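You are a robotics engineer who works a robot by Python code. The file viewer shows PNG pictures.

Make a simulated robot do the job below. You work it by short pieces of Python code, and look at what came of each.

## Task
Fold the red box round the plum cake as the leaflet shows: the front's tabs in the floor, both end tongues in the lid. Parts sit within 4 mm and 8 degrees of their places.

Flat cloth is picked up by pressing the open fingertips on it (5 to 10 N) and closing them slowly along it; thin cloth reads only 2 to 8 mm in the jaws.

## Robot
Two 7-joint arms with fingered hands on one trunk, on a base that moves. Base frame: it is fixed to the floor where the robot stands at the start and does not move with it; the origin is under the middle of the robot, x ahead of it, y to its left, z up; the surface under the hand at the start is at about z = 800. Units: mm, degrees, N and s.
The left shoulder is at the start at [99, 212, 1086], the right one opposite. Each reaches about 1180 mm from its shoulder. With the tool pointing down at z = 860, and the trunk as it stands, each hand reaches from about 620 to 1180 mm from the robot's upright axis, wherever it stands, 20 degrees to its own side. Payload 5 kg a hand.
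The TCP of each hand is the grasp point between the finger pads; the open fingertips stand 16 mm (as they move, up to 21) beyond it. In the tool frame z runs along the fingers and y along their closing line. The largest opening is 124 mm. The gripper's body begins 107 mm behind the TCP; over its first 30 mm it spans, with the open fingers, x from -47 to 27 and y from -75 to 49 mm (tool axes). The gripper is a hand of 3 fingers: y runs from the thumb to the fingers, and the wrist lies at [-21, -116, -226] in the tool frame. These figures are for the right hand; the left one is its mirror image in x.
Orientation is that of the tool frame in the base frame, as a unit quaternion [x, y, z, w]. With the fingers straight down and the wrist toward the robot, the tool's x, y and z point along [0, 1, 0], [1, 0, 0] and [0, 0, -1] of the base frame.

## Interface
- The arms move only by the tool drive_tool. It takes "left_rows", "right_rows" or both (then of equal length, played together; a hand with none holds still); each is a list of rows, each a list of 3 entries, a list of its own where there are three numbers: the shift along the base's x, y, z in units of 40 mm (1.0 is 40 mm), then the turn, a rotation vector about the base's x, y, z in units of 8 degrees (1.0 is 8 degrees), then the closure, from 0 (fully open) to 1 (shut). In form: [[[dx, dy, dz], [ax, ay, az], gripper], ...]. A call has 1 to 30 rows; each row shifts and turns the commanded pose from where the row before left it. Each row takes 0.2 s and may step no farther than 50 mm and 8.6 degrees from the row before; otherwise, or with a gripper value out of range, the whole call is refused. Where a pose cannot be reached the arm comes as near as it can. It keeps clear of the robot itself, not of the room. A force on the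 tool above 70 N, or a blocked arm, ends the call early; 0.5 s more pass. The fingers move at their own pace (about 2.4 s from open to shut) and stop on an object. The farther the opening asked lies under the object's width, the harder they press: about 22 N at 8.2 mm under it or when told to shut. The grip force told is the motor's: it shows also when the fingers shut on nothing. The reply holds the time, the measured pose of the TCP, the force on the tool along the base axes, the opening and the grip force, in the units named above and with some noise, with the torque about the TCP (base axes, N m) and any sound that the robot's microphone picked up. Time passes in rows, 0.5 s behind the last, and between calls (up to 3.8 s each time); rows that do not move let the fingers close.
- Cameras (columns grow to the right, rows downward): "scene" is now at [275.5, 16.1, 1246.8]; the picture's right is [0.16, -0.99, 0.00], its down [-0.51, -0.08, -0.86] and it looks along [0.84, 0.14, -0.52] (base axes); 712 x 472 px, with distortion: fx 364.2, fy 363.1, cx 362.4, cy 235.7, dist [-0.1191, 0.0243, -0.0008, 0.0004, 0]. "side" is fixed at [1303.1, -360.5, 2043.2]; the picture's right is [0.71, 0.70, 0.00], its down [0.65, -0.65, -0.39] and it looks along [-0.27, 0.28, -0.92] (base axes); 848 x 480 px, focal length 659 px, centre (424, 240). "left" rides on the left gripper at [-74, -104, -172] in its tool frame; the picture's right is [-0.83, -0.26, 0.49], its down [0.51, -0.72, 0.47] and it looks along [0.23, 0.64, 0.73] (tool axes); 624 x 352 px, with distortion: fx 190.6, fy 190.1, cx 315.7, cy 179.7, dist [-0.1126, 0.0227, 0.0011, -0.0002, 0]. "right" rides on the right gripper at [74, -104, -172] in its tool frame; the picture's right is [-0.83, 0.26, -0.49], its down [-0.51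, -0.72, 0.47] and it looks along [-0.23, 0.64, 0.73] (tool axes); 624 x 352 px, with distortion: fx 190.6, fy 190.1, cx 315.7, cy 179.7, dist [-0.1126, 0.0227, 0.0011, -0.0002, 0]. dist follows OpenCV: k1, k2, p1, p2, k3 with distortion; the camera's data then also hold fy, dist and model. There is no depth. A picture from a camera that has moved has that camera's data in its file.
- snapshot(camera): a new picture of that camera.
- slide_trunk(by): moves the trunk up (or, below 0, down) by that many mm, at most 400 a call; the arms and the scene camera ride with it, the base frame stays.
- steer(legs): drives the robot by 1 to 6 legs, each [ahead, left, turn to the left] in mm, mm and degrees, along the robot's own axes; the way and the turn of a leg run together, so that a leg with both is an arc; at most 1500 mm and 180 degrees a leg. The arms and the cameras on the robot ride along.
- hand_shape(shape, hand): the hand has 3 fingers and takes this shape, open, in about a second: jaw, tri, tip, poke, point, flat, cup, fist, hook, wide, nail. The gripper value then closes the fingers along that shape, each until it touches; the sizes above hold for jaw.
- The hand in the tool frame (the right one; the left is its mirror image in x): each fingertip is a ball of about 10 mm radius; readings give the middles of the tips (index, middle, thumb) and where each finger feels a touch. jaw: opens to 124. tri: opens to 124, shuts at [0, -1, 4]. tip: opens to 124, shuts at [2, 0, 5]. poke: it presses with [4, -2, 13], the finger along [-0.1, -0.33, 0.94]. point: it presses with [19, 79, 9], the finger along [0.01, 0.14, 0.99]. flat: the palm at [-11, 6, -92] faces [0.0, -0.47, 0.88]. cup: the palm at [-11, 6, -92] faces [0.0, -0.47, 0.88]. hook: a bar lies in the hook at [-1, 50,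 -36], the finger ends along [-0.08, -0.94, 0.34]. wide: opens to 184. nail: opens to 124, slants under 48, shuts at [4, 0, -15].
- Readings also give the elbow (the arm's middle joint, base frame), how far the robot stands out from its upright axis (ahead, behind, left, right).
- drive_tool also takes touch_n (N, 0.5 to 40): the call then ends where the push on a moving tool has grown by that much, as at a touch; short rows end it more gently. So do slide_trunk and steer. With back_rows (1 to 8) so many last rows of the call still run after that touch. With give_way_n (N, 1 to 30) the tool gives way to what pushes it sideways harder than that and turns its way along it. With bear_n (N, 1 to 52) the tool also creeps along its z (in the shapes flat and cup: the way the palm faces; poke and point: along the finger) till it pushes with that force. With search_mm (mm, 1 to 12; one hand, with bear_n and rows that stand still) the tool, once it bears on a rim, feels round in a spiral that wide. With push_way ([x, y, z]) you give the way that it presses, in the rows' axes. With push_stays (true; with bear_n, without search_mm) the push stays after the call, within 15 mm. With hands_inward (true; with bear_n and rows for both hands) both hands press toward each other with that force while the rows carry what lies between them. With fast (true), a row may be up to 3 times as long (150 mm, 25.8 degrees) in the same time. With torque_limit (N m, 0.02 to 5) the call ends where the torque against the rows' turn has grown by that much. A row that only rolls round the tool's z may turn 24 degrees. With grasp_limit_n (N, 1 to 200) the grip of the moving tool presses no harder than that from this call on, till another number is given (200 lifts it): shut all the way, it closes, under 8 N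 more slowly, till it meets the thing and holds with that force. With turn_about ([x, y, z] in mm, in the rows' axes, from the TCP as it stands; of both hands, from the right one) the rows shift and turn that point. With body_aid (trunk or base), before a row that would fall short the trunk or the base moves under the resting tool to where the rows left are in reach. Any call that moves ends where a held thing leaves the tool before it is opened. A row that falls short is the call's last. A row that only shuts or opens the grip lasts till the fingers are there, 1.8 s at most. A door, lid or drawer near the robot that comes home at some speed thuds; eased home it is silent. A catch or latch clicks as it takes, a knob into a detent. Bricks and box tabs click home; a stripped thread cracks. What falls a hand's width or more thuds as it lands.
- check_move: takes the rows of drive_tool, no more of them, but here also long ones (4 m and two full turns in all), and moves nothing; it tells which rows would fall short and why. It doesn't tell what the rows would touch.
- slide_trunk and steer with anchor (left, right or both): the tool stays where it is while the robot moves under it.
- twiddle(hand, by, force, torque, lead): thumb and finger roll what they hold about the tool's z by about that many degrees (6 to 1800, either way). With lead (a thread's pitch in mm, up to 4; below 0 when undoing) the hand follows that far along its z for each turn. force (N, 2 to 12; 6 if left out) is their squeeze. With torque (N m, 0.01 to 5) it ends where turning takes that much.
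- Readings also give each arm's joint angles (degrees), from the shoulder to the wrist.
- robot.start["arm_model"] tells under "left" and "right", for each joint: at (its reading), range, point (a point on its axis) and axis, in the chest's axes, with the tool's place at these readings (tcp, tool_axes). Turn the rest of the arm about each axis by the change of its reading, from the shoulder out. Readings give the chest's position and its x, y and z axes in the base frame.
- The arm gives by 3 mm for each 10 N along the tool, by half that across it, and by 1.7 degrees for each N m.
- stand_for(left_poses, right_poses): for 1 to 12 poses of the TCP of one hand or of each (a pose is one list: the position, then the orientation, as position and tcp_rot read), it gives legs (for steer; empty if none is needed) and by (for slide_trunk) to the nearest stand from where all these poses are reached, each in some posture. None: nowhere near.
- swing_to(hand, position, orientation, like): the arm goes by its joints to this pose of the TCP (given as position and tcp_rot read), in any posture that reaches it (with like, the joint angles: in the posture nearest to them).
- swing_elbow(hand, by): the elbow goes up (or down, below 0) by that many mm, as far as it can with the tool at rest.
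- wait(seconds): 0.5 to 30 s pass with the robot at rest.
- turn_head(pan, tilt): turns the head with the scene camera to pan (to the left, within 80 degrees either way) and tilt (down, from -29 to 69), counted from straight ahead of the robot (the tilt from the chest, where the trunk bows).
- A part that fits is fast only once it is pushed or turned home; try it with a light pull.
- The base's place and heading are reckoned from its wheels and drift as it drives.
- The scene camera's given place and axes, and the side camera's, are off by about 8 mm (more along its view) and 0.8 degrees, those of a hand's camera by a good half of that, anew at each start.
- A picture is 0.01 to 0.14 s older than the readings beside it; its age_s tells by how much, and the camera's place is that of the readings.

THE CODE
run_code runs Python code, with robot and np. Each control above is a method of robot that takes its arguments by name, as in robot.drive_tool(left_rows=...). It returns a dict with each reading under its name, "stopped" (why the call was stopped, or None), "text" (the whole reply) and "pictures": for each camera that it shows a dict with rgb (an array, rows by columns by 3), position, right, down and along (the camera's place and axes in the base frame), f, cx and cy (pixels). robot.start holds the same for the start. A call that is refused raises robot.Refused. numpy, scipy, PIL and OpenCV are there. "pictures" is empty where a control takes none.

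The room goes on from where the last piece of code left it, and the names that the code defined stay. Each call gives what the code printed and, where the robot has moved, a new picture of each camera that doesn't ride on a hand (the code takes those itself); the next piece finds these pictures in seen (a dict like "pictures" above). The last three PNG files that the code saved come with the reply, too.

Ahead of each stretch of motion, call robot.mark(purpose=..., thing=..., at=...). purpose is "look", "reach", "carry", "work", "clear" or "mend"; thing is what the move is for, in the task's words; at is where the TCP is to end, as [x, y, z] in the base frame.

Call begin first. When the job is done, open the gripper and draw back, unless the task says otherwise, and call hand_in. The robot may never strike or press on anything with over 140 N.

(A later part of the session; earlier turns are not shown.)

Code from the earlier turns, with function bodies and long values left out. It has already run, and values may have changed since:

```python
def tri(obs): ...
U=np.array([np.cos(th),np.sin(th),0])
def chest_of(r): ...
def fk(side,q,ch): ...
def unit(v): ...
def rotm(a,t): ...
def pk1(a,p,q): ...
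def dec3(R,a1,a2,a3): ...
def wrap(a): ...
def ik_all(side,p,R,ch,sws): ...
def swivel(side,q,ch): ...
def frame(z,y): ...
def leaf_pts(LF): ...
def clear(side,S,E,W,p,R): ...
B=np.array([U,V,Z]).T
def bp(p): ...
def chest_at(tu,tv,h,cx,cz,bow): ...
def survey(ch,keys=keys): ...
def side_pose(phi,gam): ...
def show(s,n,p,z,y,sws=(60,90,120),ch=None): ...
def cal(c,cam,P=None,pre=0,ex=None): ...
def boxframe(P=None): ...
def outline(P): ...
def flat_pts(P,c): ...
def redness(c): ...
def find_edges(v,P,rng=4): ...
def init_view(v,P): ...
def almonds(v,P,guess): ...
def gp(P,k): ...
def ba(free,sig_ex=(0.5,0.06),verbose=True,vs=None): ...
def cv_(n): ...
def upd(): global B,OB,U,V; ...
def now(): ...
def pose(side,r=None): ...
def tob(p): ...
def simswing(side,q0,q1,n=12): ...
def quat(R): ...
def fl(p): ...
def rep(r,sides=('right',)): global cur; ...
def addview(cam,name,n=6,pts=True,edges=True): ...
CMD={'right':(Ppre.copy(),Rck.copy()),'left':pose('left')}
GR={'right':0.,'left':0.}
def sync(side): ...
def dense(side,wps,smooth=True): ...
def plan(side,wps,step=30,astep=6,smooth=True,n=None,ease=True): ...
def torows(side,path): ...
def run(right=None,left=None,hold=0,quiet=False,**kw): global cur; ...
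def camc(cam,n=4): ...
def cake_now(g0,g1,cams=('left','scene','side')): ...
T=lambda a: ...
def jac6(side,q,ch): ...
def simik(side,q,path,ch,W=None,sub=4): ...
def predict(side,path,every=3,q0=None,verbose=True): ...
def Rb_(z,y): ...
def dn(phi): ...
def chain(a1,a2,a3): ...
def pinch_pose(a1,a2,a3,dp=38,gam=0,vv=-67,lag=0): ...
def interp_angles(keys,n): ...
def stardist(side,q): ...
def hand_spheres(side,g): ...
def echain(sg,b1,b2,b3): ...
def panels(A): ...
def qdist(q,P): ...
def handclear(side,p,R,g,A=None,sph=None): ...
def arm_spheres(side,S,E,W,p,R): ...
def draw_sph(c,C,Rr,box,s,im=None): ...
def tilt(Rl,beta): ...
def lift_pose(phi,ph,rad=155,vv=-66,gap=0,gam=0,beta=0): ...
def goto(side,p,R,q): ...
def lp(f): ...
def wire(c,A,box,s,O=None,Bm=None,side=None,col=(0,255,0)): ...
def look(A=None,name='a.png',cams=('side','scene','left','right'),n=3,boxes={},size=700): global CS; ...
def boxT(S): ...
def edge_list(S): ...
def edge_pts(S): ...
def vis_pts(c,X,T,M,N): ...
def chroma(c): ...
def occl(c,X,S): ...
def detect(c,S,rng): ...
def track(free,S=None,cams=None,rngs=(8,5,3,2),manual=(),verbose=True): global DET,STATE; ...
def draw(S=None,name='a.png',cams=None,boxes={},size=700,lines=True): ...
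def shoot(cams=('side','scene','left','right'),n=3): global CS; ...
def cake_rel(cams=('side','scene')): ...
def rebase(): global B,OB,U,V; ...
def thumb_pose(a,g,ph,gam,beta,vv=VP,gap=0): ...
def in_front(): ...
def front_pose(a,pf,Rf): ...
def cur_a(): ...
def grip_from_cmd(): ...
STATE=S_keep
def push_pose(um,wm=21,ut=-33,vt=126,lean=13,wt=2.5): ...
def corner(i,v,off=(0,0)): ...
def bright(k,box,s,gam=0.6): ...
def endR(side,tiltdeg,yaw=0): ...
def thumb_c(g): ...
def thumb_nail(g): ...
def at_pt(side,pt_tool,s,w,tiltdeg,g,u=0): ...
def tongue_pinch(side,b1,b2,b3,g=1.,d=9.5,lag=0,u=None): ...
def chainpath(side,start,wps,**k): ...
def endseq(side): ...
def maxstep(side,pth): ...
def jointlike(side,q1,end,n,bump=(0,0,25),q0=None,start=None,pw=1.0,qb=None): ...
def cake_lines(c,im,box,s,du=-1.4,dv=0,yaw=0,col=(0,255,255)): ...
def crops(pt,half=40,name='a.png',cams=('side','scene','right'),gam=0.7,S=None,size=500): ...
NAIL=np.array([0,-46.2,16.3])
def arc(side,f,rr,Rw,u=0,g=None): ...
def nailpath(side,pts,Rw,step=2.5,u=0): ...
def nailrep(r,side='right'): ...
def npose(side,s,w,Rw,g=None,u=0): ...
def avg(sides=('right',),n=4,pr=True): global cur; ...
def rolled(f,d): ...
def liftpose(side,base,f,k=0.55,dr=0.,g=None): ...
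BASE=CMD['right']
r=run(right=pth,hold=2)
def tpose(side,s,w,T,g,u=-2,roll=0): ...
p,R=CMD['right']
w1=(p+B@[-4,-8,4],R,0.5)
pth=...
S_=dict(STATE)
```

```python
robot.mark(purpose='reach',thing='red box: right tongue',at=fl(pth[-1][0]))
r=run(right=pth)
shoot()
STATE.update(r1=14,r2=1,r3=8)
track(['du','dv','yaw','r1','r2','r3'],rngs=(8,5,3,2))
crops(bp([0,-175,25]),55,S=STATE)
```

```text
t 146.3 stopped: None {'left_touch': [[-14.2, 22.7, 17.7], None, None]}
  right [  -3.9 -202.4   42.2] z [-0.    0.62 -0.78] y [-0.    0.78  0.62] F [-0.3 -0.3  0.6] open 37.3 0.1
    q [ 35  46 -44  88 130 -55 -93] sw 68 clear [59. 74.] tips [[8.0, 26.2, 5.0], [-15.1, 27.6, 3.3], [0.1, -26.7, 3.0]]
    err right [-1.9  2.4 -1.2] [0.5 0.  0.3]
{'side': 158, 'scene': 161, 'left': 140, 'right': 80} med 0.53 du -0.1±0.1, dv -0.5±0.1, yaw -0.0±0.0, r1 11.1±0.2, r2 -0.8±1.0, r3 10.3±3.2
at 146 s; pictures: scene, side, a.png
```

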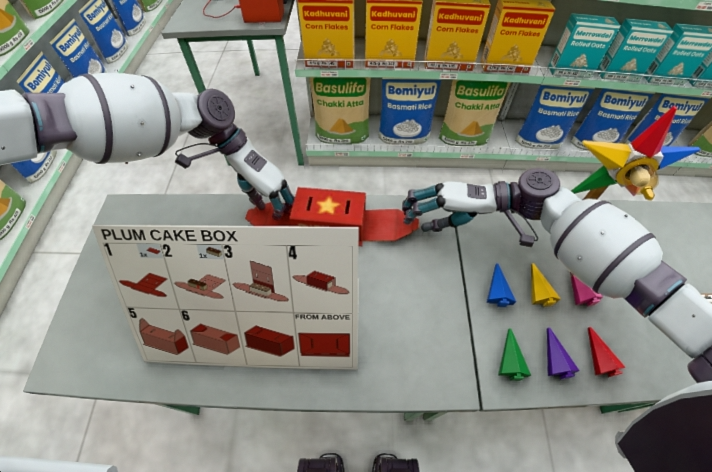

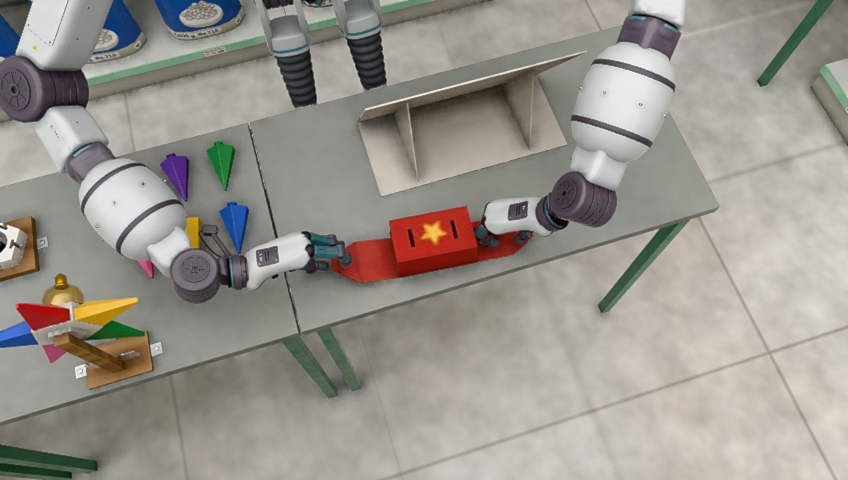

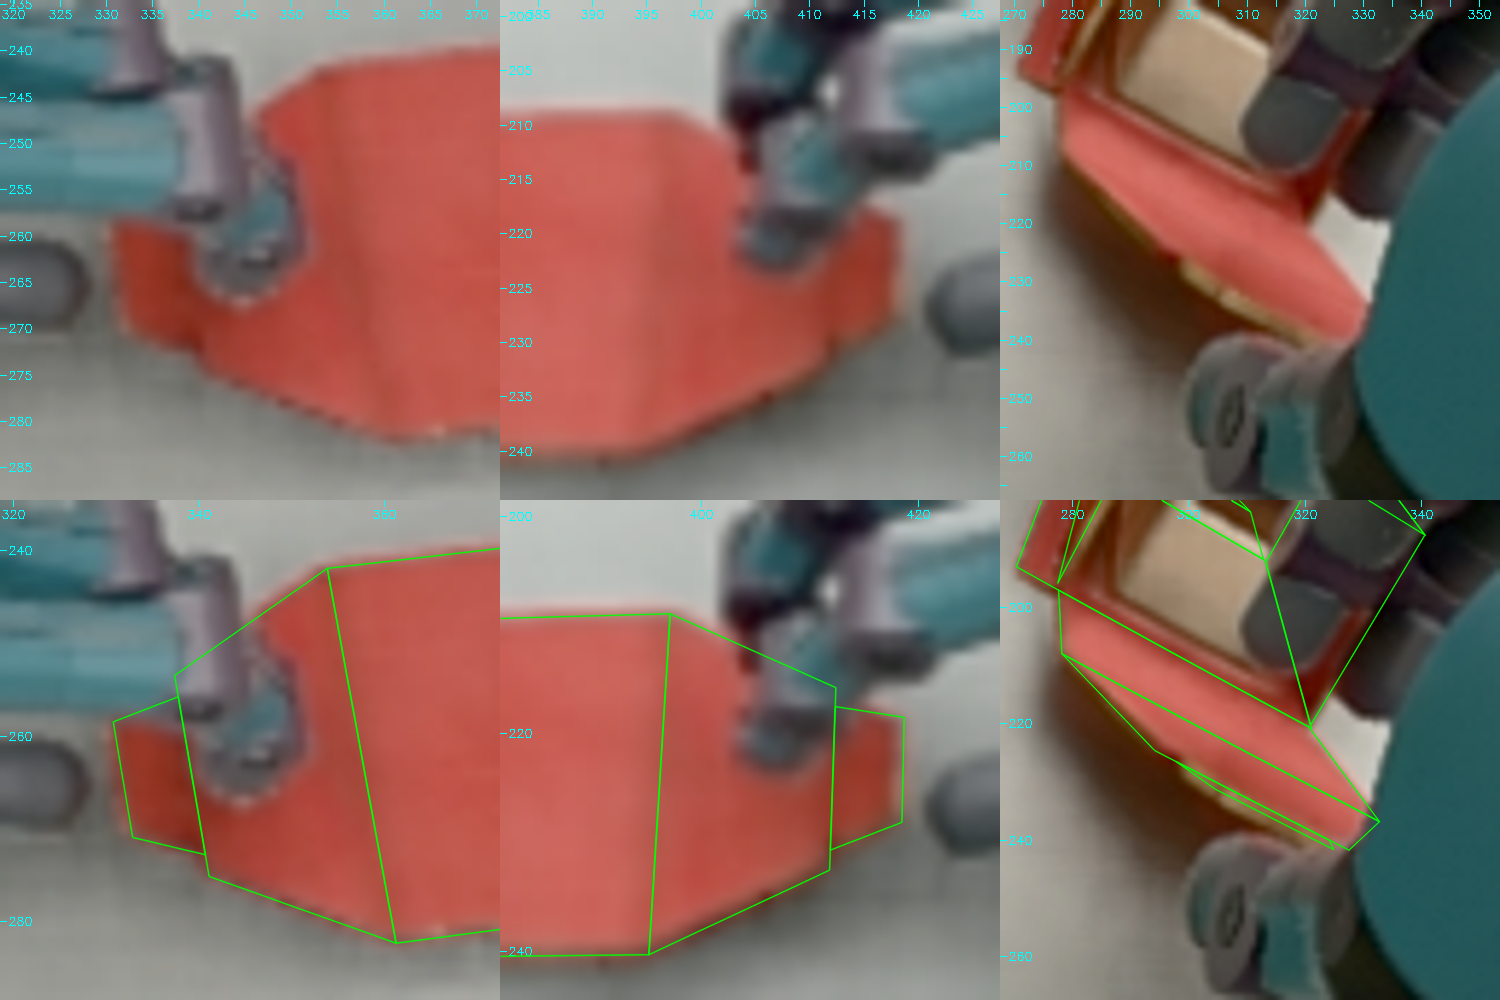

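```python
rebase();sync('right')
def crease_pose(side,phi,th,l,gam,g,dr=0.,bend=4):
    e=echain(-1,phi-bend/3,bend,0);K=np.array([-e[2][1],e[2][2]]);f=np.radians(phi+2*bend/3);t=np.radians(th)
    c=np.array([l*np.cos(t)+11.4*np.sin(t)+dr,l*np.sin(t)-11.4*np.cos(t)])
    w=K+np.array([[np.cos(f),-np.sin(f)],[np.sin(f),np.cos(f)]])@c
    return tpose(side,w[0],w[1],gam-np.degrees(f),g)
def crease_path(side,t0=10):
    a=[tpose(side,214,16.5,38,0.72),tpose(side,205.5,16,38,0.76),crease_pose(side,16,t0,12.5,55,0.86,bend=2),crease_pose(side,21,t0+4,12,55,0.95)]
    b=[crease_pose(side,21,30,11.5,38,0.975,-0.5),crease_pose(side,21,60,11.5,18,0.975,-1),crease_pose(side,20,90,11.5,3,0.97,-1.5)]
    c=[crease_pose(side,19,108,10.5,-1,0.96,-1.5),crease_pose(side,18,125,9.5,-4,0.95,-1.5)]
    return a,b,c
a,b,c=crease_path('right')
for x in a+b+c:
    p,R,g=x;print(tob(p+R@thumb_c(g)).round(1),tob(p+R@[0,10.3+61*(1-g),4.5]).round(1),(B.T@R[:,2]).round(2),g)
pth=plan('right',a+b+c,step=5,astep=4)
_=predict('right',pth,every=4)
print([handclear('right',*x,STATE) for x in (b[-1],c[-1])])
```

```text
[  -2.  -214.    16.5] [  -2.  -170.4   50.4] [-0.    0.62 -0.79] 0.72
[  -2.  -205.5   16. ] [  -2.  -165.7   46.9] [-0.    0.62 -0.79] 0.76
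[  -2.  -204.    27.7] [  -2.  -173.7   50.9] [-0.    0.61 -0.79] 0.86
[  -2.  -201.    39.6] [  -2.  -177.7   53.6] [-0.    0.52 -0.85] 0.95
[  -2.  -200.1   43.6] [  -2.  -176.6   49.5] [-0.    0.25 -0.97] 0.975
[  -2.  -196.2   51. ] [  -2.  -172.2   48.6] [ 0.  -0.1 -1. ] 0.975
[  -2.  -189.9   53.9] [  -2.  -166.6   45.4] [ 0.   -0.34 -0.94] 0.97
[  -2.  -186.5   52.4] [  -2.  -162.6   42.3] [ 0.   -0.39 -0.92] 0.96
[  -2.  -183.7   50. ] [  -2.  -159.    38.5] [ 0.   -0.42 -0.91] 0.95
0 [  -3. -200.   40.] [ 35  46 -44  88 130 -55 -93] sw 68 [59. 73.]  
4 [  -2. -188.   35.] [ 36  45 -45  88 129 -54 -93] sw 68 [69. 70.]  
8 [  -2. -191.   51.] [ 39  48 -49  93 122 -51 -84] sw 71 [ 51. 106.]  
12 [  -2. -189.   51.] [ 50  50 -60  99 103 -49 -62] sw 75 [ 80. 117.]  
16 [  -2. -185.   54.] [ 59  48 -68 102  84 -57 -42] sw 76 [115. 113.]  
20 [  -2. -180.   54.] [ 64  43 -73 102  74 -67 -31] sw 76 [135. 102.]  
24 [  -2. -171.   50.] [ 67  39 -76 101  69 -74 -26] sw 76 [130.  89.]  
25 [  -2. -169.   48.] [ 67  38 -77 100  68 -75 -25] sw 76 [125.  86.]  
rows 26 worst leaf,table,joint [51. 70. 34.]
[{'rflap': 16, 'rtongue': 19, 'rwall': 21, 'lid': 28}, {'rflap': 10, 'rwall': 12, 'lid': 17, 'rtongue': 18}]
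at 146 s; pictures: none, as the robot has not moved
```

```python
pth=plan('right',a+b,step=4.5,astep=3.5)
print(len(pth))
robot.mark(purpose='work',thing='red box: crease the right tongue',at=fl(c[-1][0]))
r=run(right=pth,hold=2)
def tiprep(r,side):
    p,R=pose(side,r)
    for i in range(3):
        t=(r.get(side+'_touch') or [None]*3)[i]
        print(' tip',i,tob(p+R@r[side+'_fingertips'][i]).round(1),'touch',None if not t else tob(p+R@t).round(1))
    if side+'_mean force' in r: print(' mean F',(B.T@r[side+'_mean force']).round(1),'heard',r.get('heard'))
tiprep(r,'right')
shoot()
STATE.update(r1=19,r2=4,r3=85)
track(['du','dv','yaw','r1','r2'],rngs=(5,3,2))
crops(bp([0,-180,45]),45,S=STATE)
```

```text
27
t 152.6 stopped: None {'left_mean force': [1.04, 1.43, 16.95], 'left_touch': [[-14.0, 22.8, 16.4], None, None], 'right_mean force': [-1.27, -2.03, 1.34], 'right_touch': [[14.4, 9.7, 16.2], None, [0.6, -4.4, 3.6]]}
  right [  -0.8 -176.6   53.9] z [ 0.   -0.34 -0.94] y [ 0.    0.94 -0.34] F [-0.1 -2.5  1.3] open 3.0 1.5
    q [ 67  41 -76 102  71 -70 -27] sw 77 clear [142.  97.] tips [[9.1, 9.9, 3.6], [-15.5, 9.1, 4.4], [-0.9, -13.1, 3.7]]
    err right [ 1.2 -0.1  0.1] [-0.1 -0.2 -0.2]
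 tip 0 [  -9.9 -168.5   47.1] touch [ -15.1 -172.9   35.3]
 tip 1 [  14.7 -169.6   46.7] touch None
 tip 2 [   0.  -190.2   54.8] touch [  -1.4 -182.    51.9]
 mean F [ 0.  -2.4  1.3] heard None
{'side': 130, 'scene': 138, 'left': 133, 'right': 126} med 0.82 du 1.2±0.1, dv -0.5±0.2, yaw 0.1±0.0, r1 18.4±0.6, r2 5.6±2.6
at 153 s; pictures: scene, side, a.png
```

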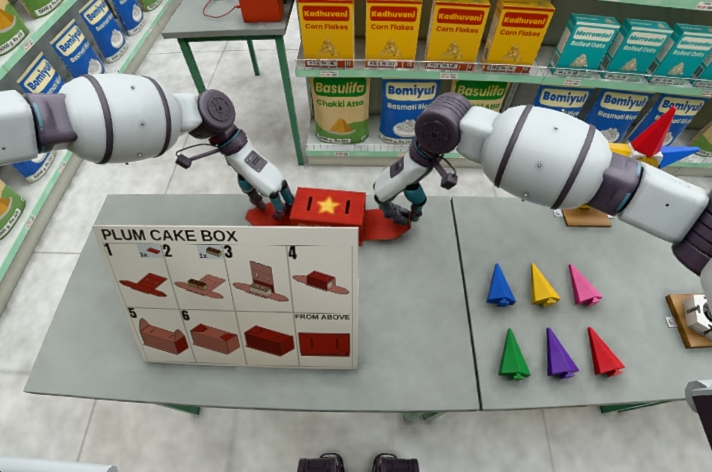

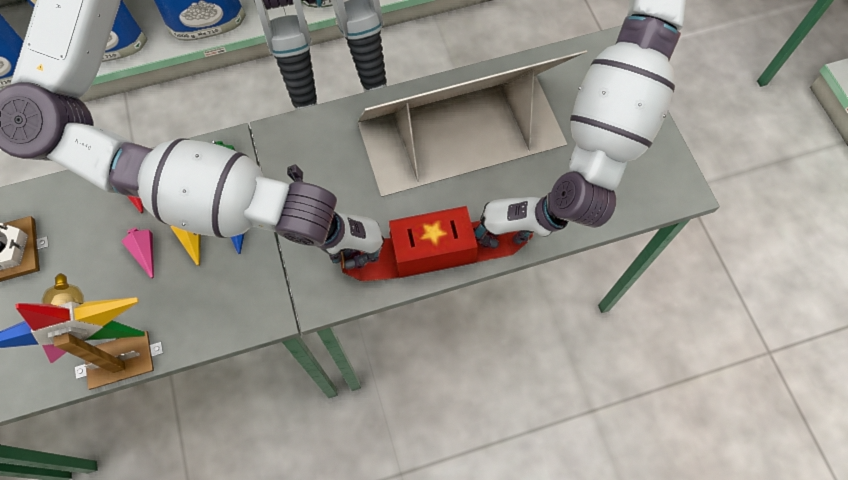

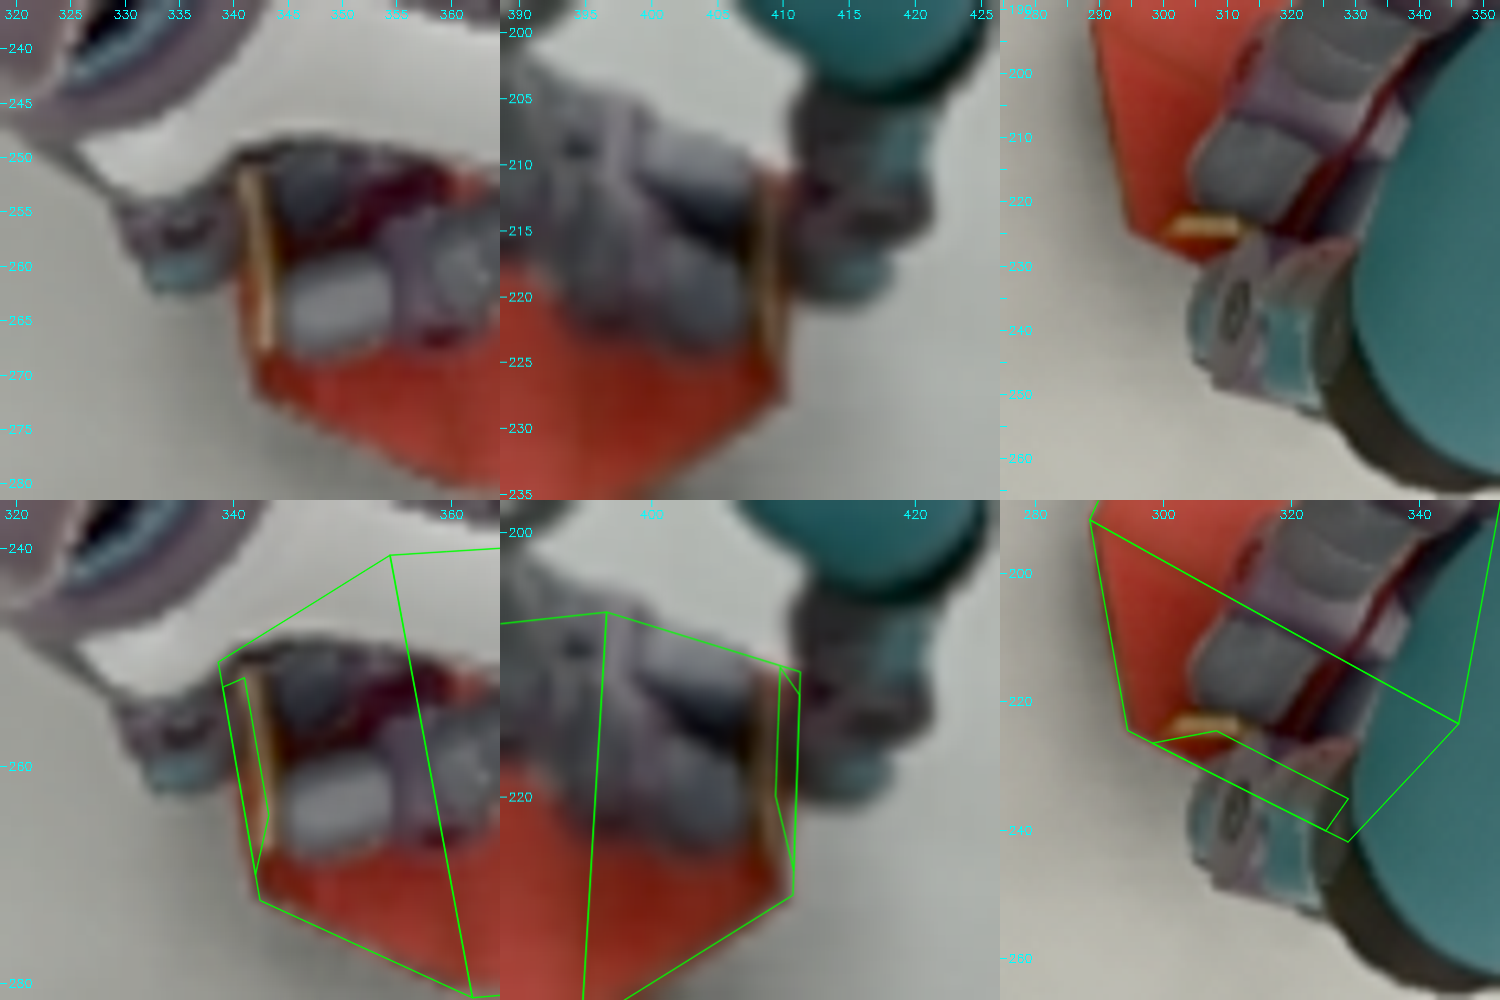

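```python
c=[crease_pose('right',19,108,10.5,-1,0.95,-1.5),crease_pose('right',18,128,9.5,-4,0.93,-1.8)]
pth=plan('right',c,step=2.2,astep=3,ease=False)
r=run(right=pth,hold=2)
tiprep(r,'right')
shoot()
STATE.update(r1=17,r2=4,r3=125)
track(['du','dv','yaw','r1','r2'],rngs=(5,3,2))
crops(bp([0,-180,45]),45,S=STATE)
```

```text
t 154.7 stopped: None {'left_mean force': [0.88, 2.05, 18.09], 'left_touch': [[-12.8, 22.9, 15.6], None, None], 'right_mean force': [-1.16, -2.53, 1.47], 'right_touch': [None, None, [0.2, -6.1, 6.3]]}
  right [  -2.2 -168.1   47.4] z [ 0.01 -0.42 -0.91] y [ 0.01  0.91 -0.42] F [ 0.  -2.7  1. ] open 10.2 0.0
    q [ 68  38 -78 100  68 -74 -24] sw 77 clear [123.  85.] tips [[8.9, 13.4, 5.3], [-14.6, 13.6, 4.8], [-0.2, -14.5, 3.1]]
    err right [-0.2 -1.  -0.1] [ 0.  -0.4 -0.2]
 tip 0 [ -10.9 -158.1   36.9] touch None
 tip 1 [  12.5 -157.8   37.4] touch None
 tip 2 [  -2.  -182.6   50.6] touch [  -2.4 -176.3   44.2]
 mean F [ 0.4 -2.8  1.5] heard None
{'side': 133, 'scene': 134, 'left': 129, 'right': 115} med 0.56 du 0.4±0.1, dv -0.5±0.2, yaw 0.2±0.0, r1 14.6±0.5, r2 5.9±2.2
at 155 s; pictures: scene, side, a.png
```

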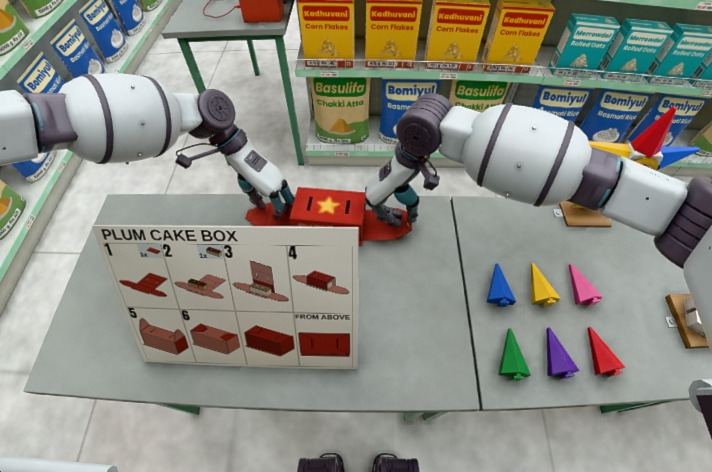

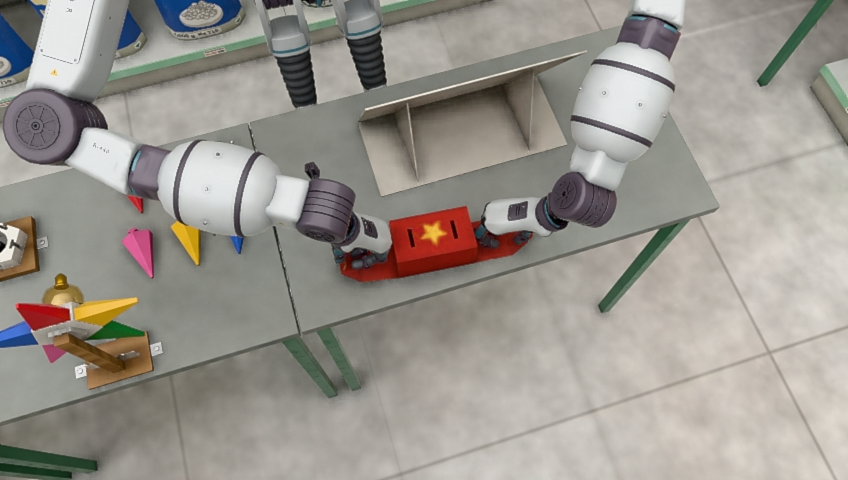

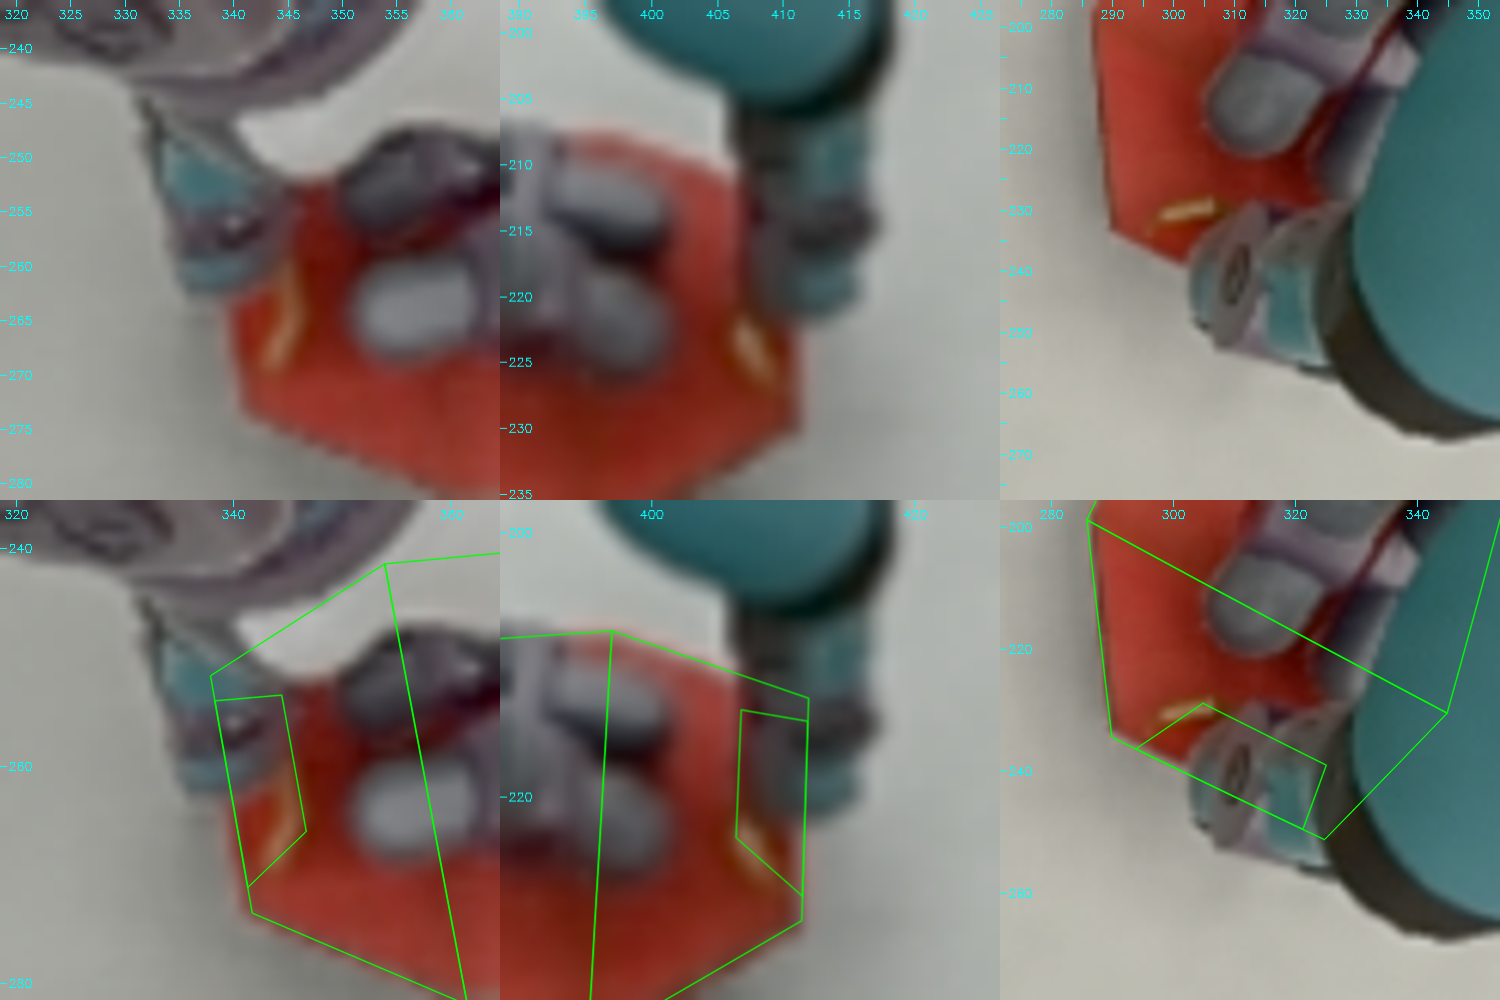

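```python
def fing_c(g): return np.array([-3.3,10.2+61*(1-g),4.6])
def fpose(side,s,w,T,g,u=0):
    sg=-1 if side=='right' else 1;Rl=endR(side,T);c=fing_c(g)*[-sg,1,1]
    return bp(np.array([u,sg*s,w])-Rl@c),B@Rl,g
p,R=CMD['right'];print(tob(p+R@fing_c(0.93)))
pth=plan('right',[fpose('right',166,46,-20,0.93),fpose('right',184,58,-2,0.94),fpose('right',208,56,18,0.95),fpose('right',217,42,27,0.96),fpose('right',216,31,28,0.96)],step=12,astep=6)
S_=dict(STATE);S_.update(r1=11,r2=1,r3=50)
predict('right',pth,every=3)
for a_ in pth: print(handclear('right',*a_,S_))
```

```text
[   1.3        -155.84566938   37.27455588]
0 [  -3. -173.   52.] [ 68  40 -77 101  70 -72 -26] sw 77 [134.  93.]  
3 [  -3. -190.   61.] [ 63  46 -72 103  78 -62 -35] sw 77 [127. 115.]  
6 [  -3. -212.   61.] [ 54  53 -64 101  99 -50 -57] sw 78 [ 79. 125.]  
9 [  -3. -230.   44.] [ 43  53 -54  94 120 -50 -82] sw 77 [ 28. 109.]  
11 [  -3. -229.   29.] [ 41  51 -52  91 124 -51 -87] sw 76 [37. 90.]  
rows 12 worst leaf,table,joint [28. 90. 40.]
{'rtongue': 9, 'rflap': 14, 'rwall': 17, 'lid': 22}
{'rtongue': 10, 'rflap': 17, 'rwall': 22, 'lid': 29}
{'rtongue': 11, 'rflap': 19, 'rwall': 28, 'lid': 37}
{'rtongue': 14, 'rflap': 22, 'rwall': 34, 'table': 45}
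{'rtongue': 15, 'rflap': 24, 'rwall': 39, 'table': 48}
{'rtongue': 12, 'rflap': 24, 'rwall': 45, 'table': 48}
{'rtongue': 11, 'rflap': 25, 'table': 45, 'rwall': 50}
{'rtongue': 11, 'rflap': 26, 'table': 41, 'rwall': 54}
{'rtongue': 11, 'rflap': 26, 'table': 35, 'rwall': 57}
{'rtongue': 10, 'rflap': 23, 'table': 25, 'rwall': 58}
{'rtongue': 9, 'table': 17, 'rflap': 20, 'rwall': 55}
{'rtongue': 6, 'table': 10, 'rflap': 16, 'rwall': 53}
at 155 s; pictures: none, as the robot has not moved
```

```python
pth=plan('right',[fpose('right',166,46,-20,0.93),fpose('right',184,58,-2,0.94),fpose('right',206,54,17,0.95),fpose('right',214,41,26,0.96),fpose('right',214,30,28,0.96)],step=12,astep=6)
print(predict('right',pth,verbose=False)[1])
robot.mark(purpose='reach',thing='red box: outer side of the right flap',at=fl(pth[-1][0]))
r=run(right=pth)
tiprep(r,'right')
shoot()
STATE.update(r1=11,r2=1,r3=48)
track(['du','dv','yaw','r1','r2','r3'],rngs=(6,4,3,2))
crops(bp([0,-180,28]),45,S=STATE)
```

```text
[31.13790083 89.0383576  40.43670131]
t 157.9 stopped: None {'left_touch': [[-13.8, 23.0, 15.6], None, None]}
  right [  -2.7 -228.1   29.7] z [ 0.    0.47 -0.88] y [0.   0.88 0.47] F [-0.3 -0.5  0.8] open 4.8 0.1
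    q [ 41  51 -52  91 123 -51 -86] sw 75 clear [39. 90.] tips [[8.2, 11.5, 4.6], [-15.3, 12.6, 4.1], [-0.3, -12.8, 3.1]]
    err right [ 0.6 -0.8  1.5] [ 0.1 -0.2 -0.2]
 tip 0 [ -10.8 -215.8   31. ] touch None
 tip 1 [  12.7 -215.1   32. ] touch None
 tip 2 [  -2.4 -237.9   20.9] touch None
{'side': 163, 'scene': 164, 'left': 136, 'right': 108} med 0.41 du 0.1±0.1, dv -1.0±0.1, yaw 0.1±0.0, r1 13.7±0.2, r2 1.6±1.1, r3 46.8±21.3
at 158 s; pictures: scene, side, a.png
```

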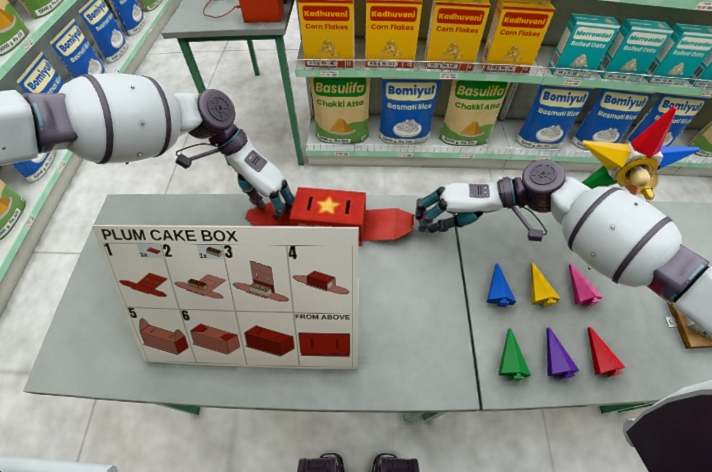

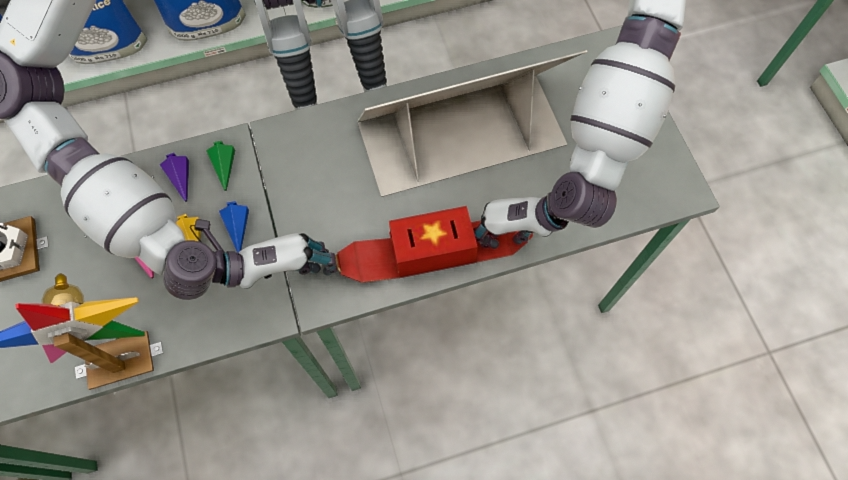

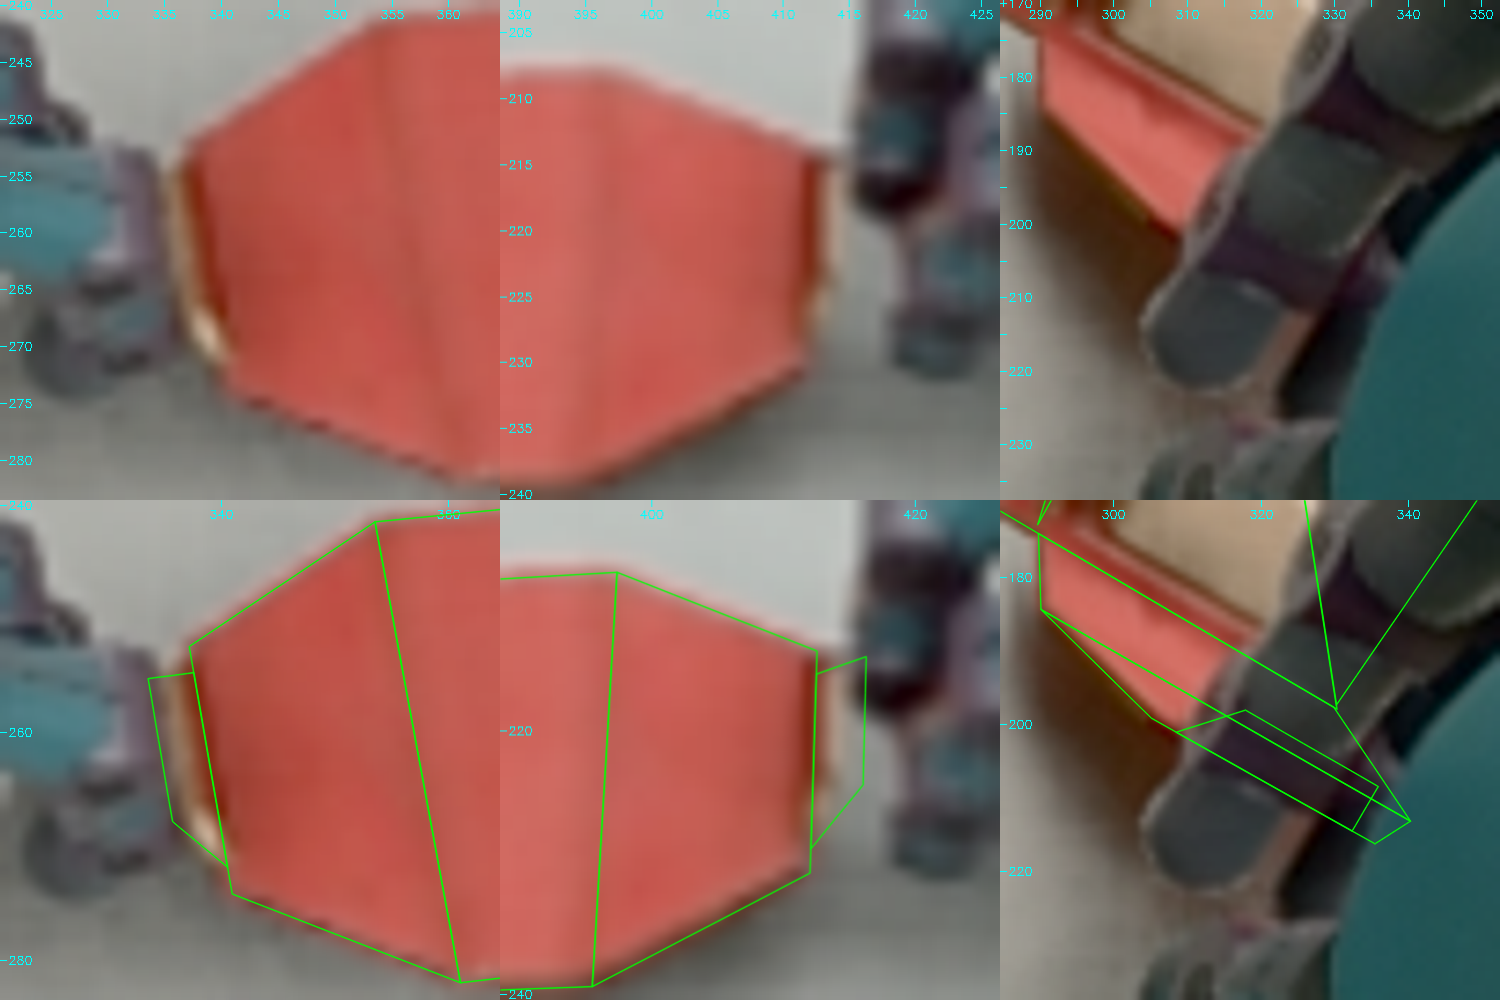

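```python
STATE['r3']=65;rebase();sync('right')
print(STATE,[x.round(1) for x in echain(-1,STATE['r1'],STATE['r2'],STATE['r3'])])
g=0.96
wp=[fpose('right',208,40,18,g),fpose('right',199,46,11,g),fpose('right',193,43,9,g),fpose('right',194,30,9,g),fpose('right',194,20,9,g)]
pth=plan('right',wp,step=5,astep=4)
print(len(pth),predict('right',pth,verbose=False)[1],handclear('right',*fpose('right',186,19.5,9,g),STATE))
robot.mark(purpose='work',thing='red box: crease the right tongue further',at=fl(fpose('right',186,19.5,9,g)[0]))
r=run(right=pth,hold=1,touch_n=10)
tiprep(r,'right')
shoot()
STATE.update(r1=0,r2=0,r3=118)
crops(bp([0,-185,10]),40,S=STATE)
```

```text
{'a1': 94, 'a2': 86, 'a3': 94, 'r1': np.float64(13.688876522461172), 'r2': np.float64(1.595267989794676), 'r3': 65, 'l1': 0, 'l2': 0.0, 'l3': 0.0, 'du': 0.0, 'dv': 0.0, 'dw': 0.0, 'yaw': 0.0, 'pitch': 0, 'roll': 0} [array([  0. , -80. ,   1.2]), array([   0. , -153.3,   19. ]), array([   0. , -188.6,   28.7]), array([   0. , -191.1,   43.6])]
14 [35.40149777 87.10231358 42.97042223] {'rflap': -9, 'rtongue': -3, 'table': 7, 'rwall': 16}
t 161.2 stopped: None {'left_touch': [[-13.7, 23.0, 15.8], None, None], 'right_touch': [None, [-15.5, 22.4, 10.0], None]}
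  right [  -3.1 -206.7   21.6] z [-0.    0.16 -0.99] y [0.   0.99 0.16] F [-1.  -1.   2.2] open 6.3 0.1
    q [ 54  51 -67  98  99 -48 -59] sw 79 clear [84. 86.] tips [[7.9, 12.8, 4.7], [-15.3, 12.6, 4.1], [-0.3, -12.8, 3.1]]
    err right [ 0.2  0.5 -1. ] [-0.1  0.1 -0.3]
 tip 0 [ -11.  -193.3   18.9] touch None
 tip 1 [  12.2 -193.7   19.4] touch [  12.5 -183.1   15.1]
 tip 2 [  -2.9 -218.9   16.5] touch None
at 161 s; pictures: scene, side, a.png
```

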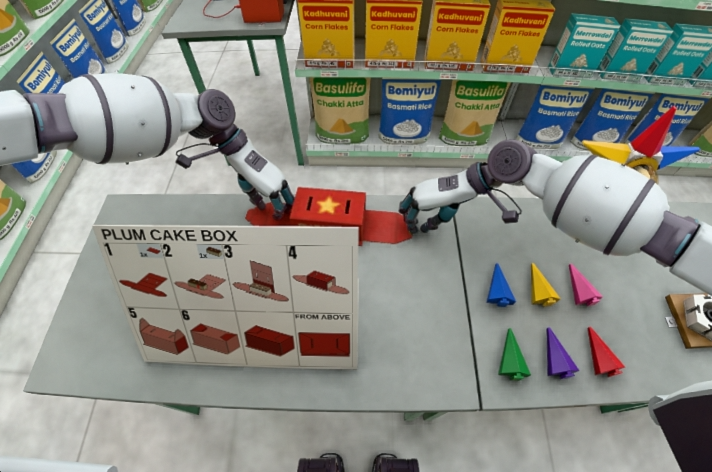

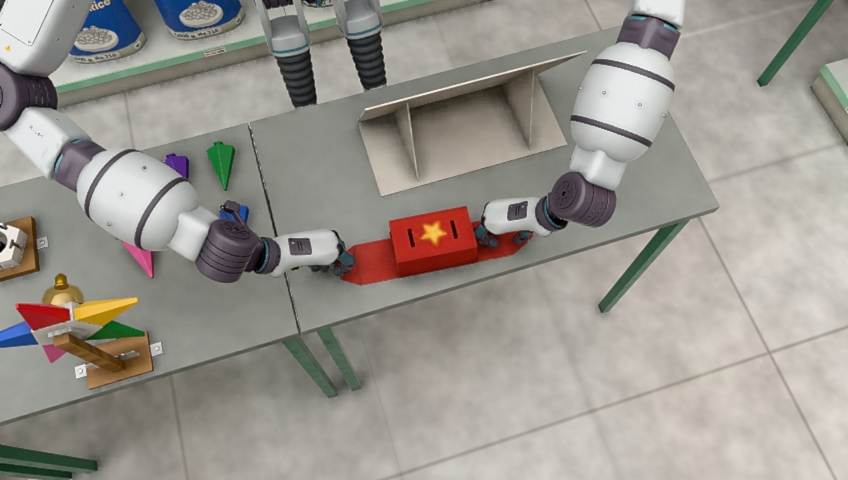

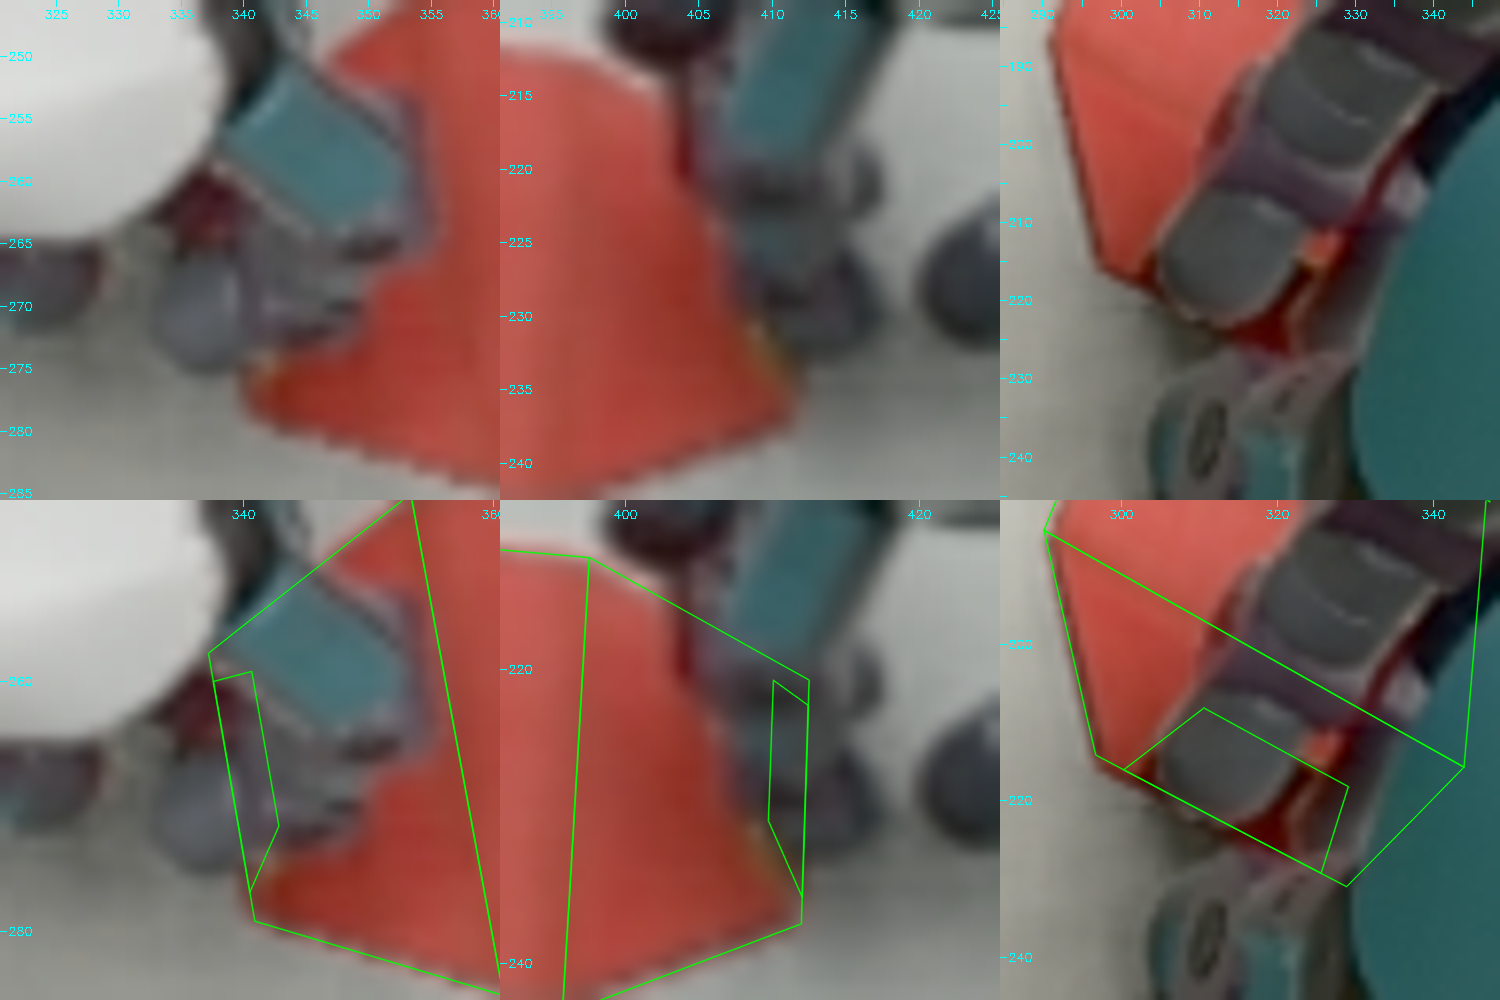

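```python
pth=plan('right',[fpose('right',186.5,20.2,9,0.96)],step=1.6,ease=False)
r=run(right=pth,hold=2,touch_n=6)
tiprep(r,'right')
shoot(('side','scene','right'))
STATE.update(r1=0,r2=0,r3=150)
crops(bp([0,-185,10]),30,S=STATE)
```

```text
t 163.2 stopped: None {'left_mean force': [1.13, 1.89, 18.92], 'left_touch': [[-14.1, 22.7, 16.8], None, None], 'right_mean force': [-0.79, -1.69, 2.18], 'right_touch': [[14.6, 11.5, 16.2], [-15.9, 17.3, 14.4], None]}
  right [  -3.4 -199.9   20.1] z [-0.    0.15 -0.99] y [0.   0.99 0.15] F [ 0.4 -1.   2.5] open 5.0 0.1
    q [ 54  50 -67  98  98 -48 -58] sw 79 clear [91. 85.] tips [[8.3, 10.5, 4.5], [-16.4, 13.4, 5.9], [-0.3, -12.8, 3.1]]
    err right [-0.1 -0.2 -2.7] [-0.2  0.2 -0.1]
 tip 0 [ -11.7 -188.9   17.2] touch [ -18.  -186.1    5.8]
 tip 1 [  13.  -185.8   16.2] touch [  12.5 -180.7    8.4]
 tip 2 [  -3.1 -212.1   15. ] touch None
 mean F [ 0.2 -1.9  2.2] heard None
at 163 s; pictures: scene, side, a.png
```

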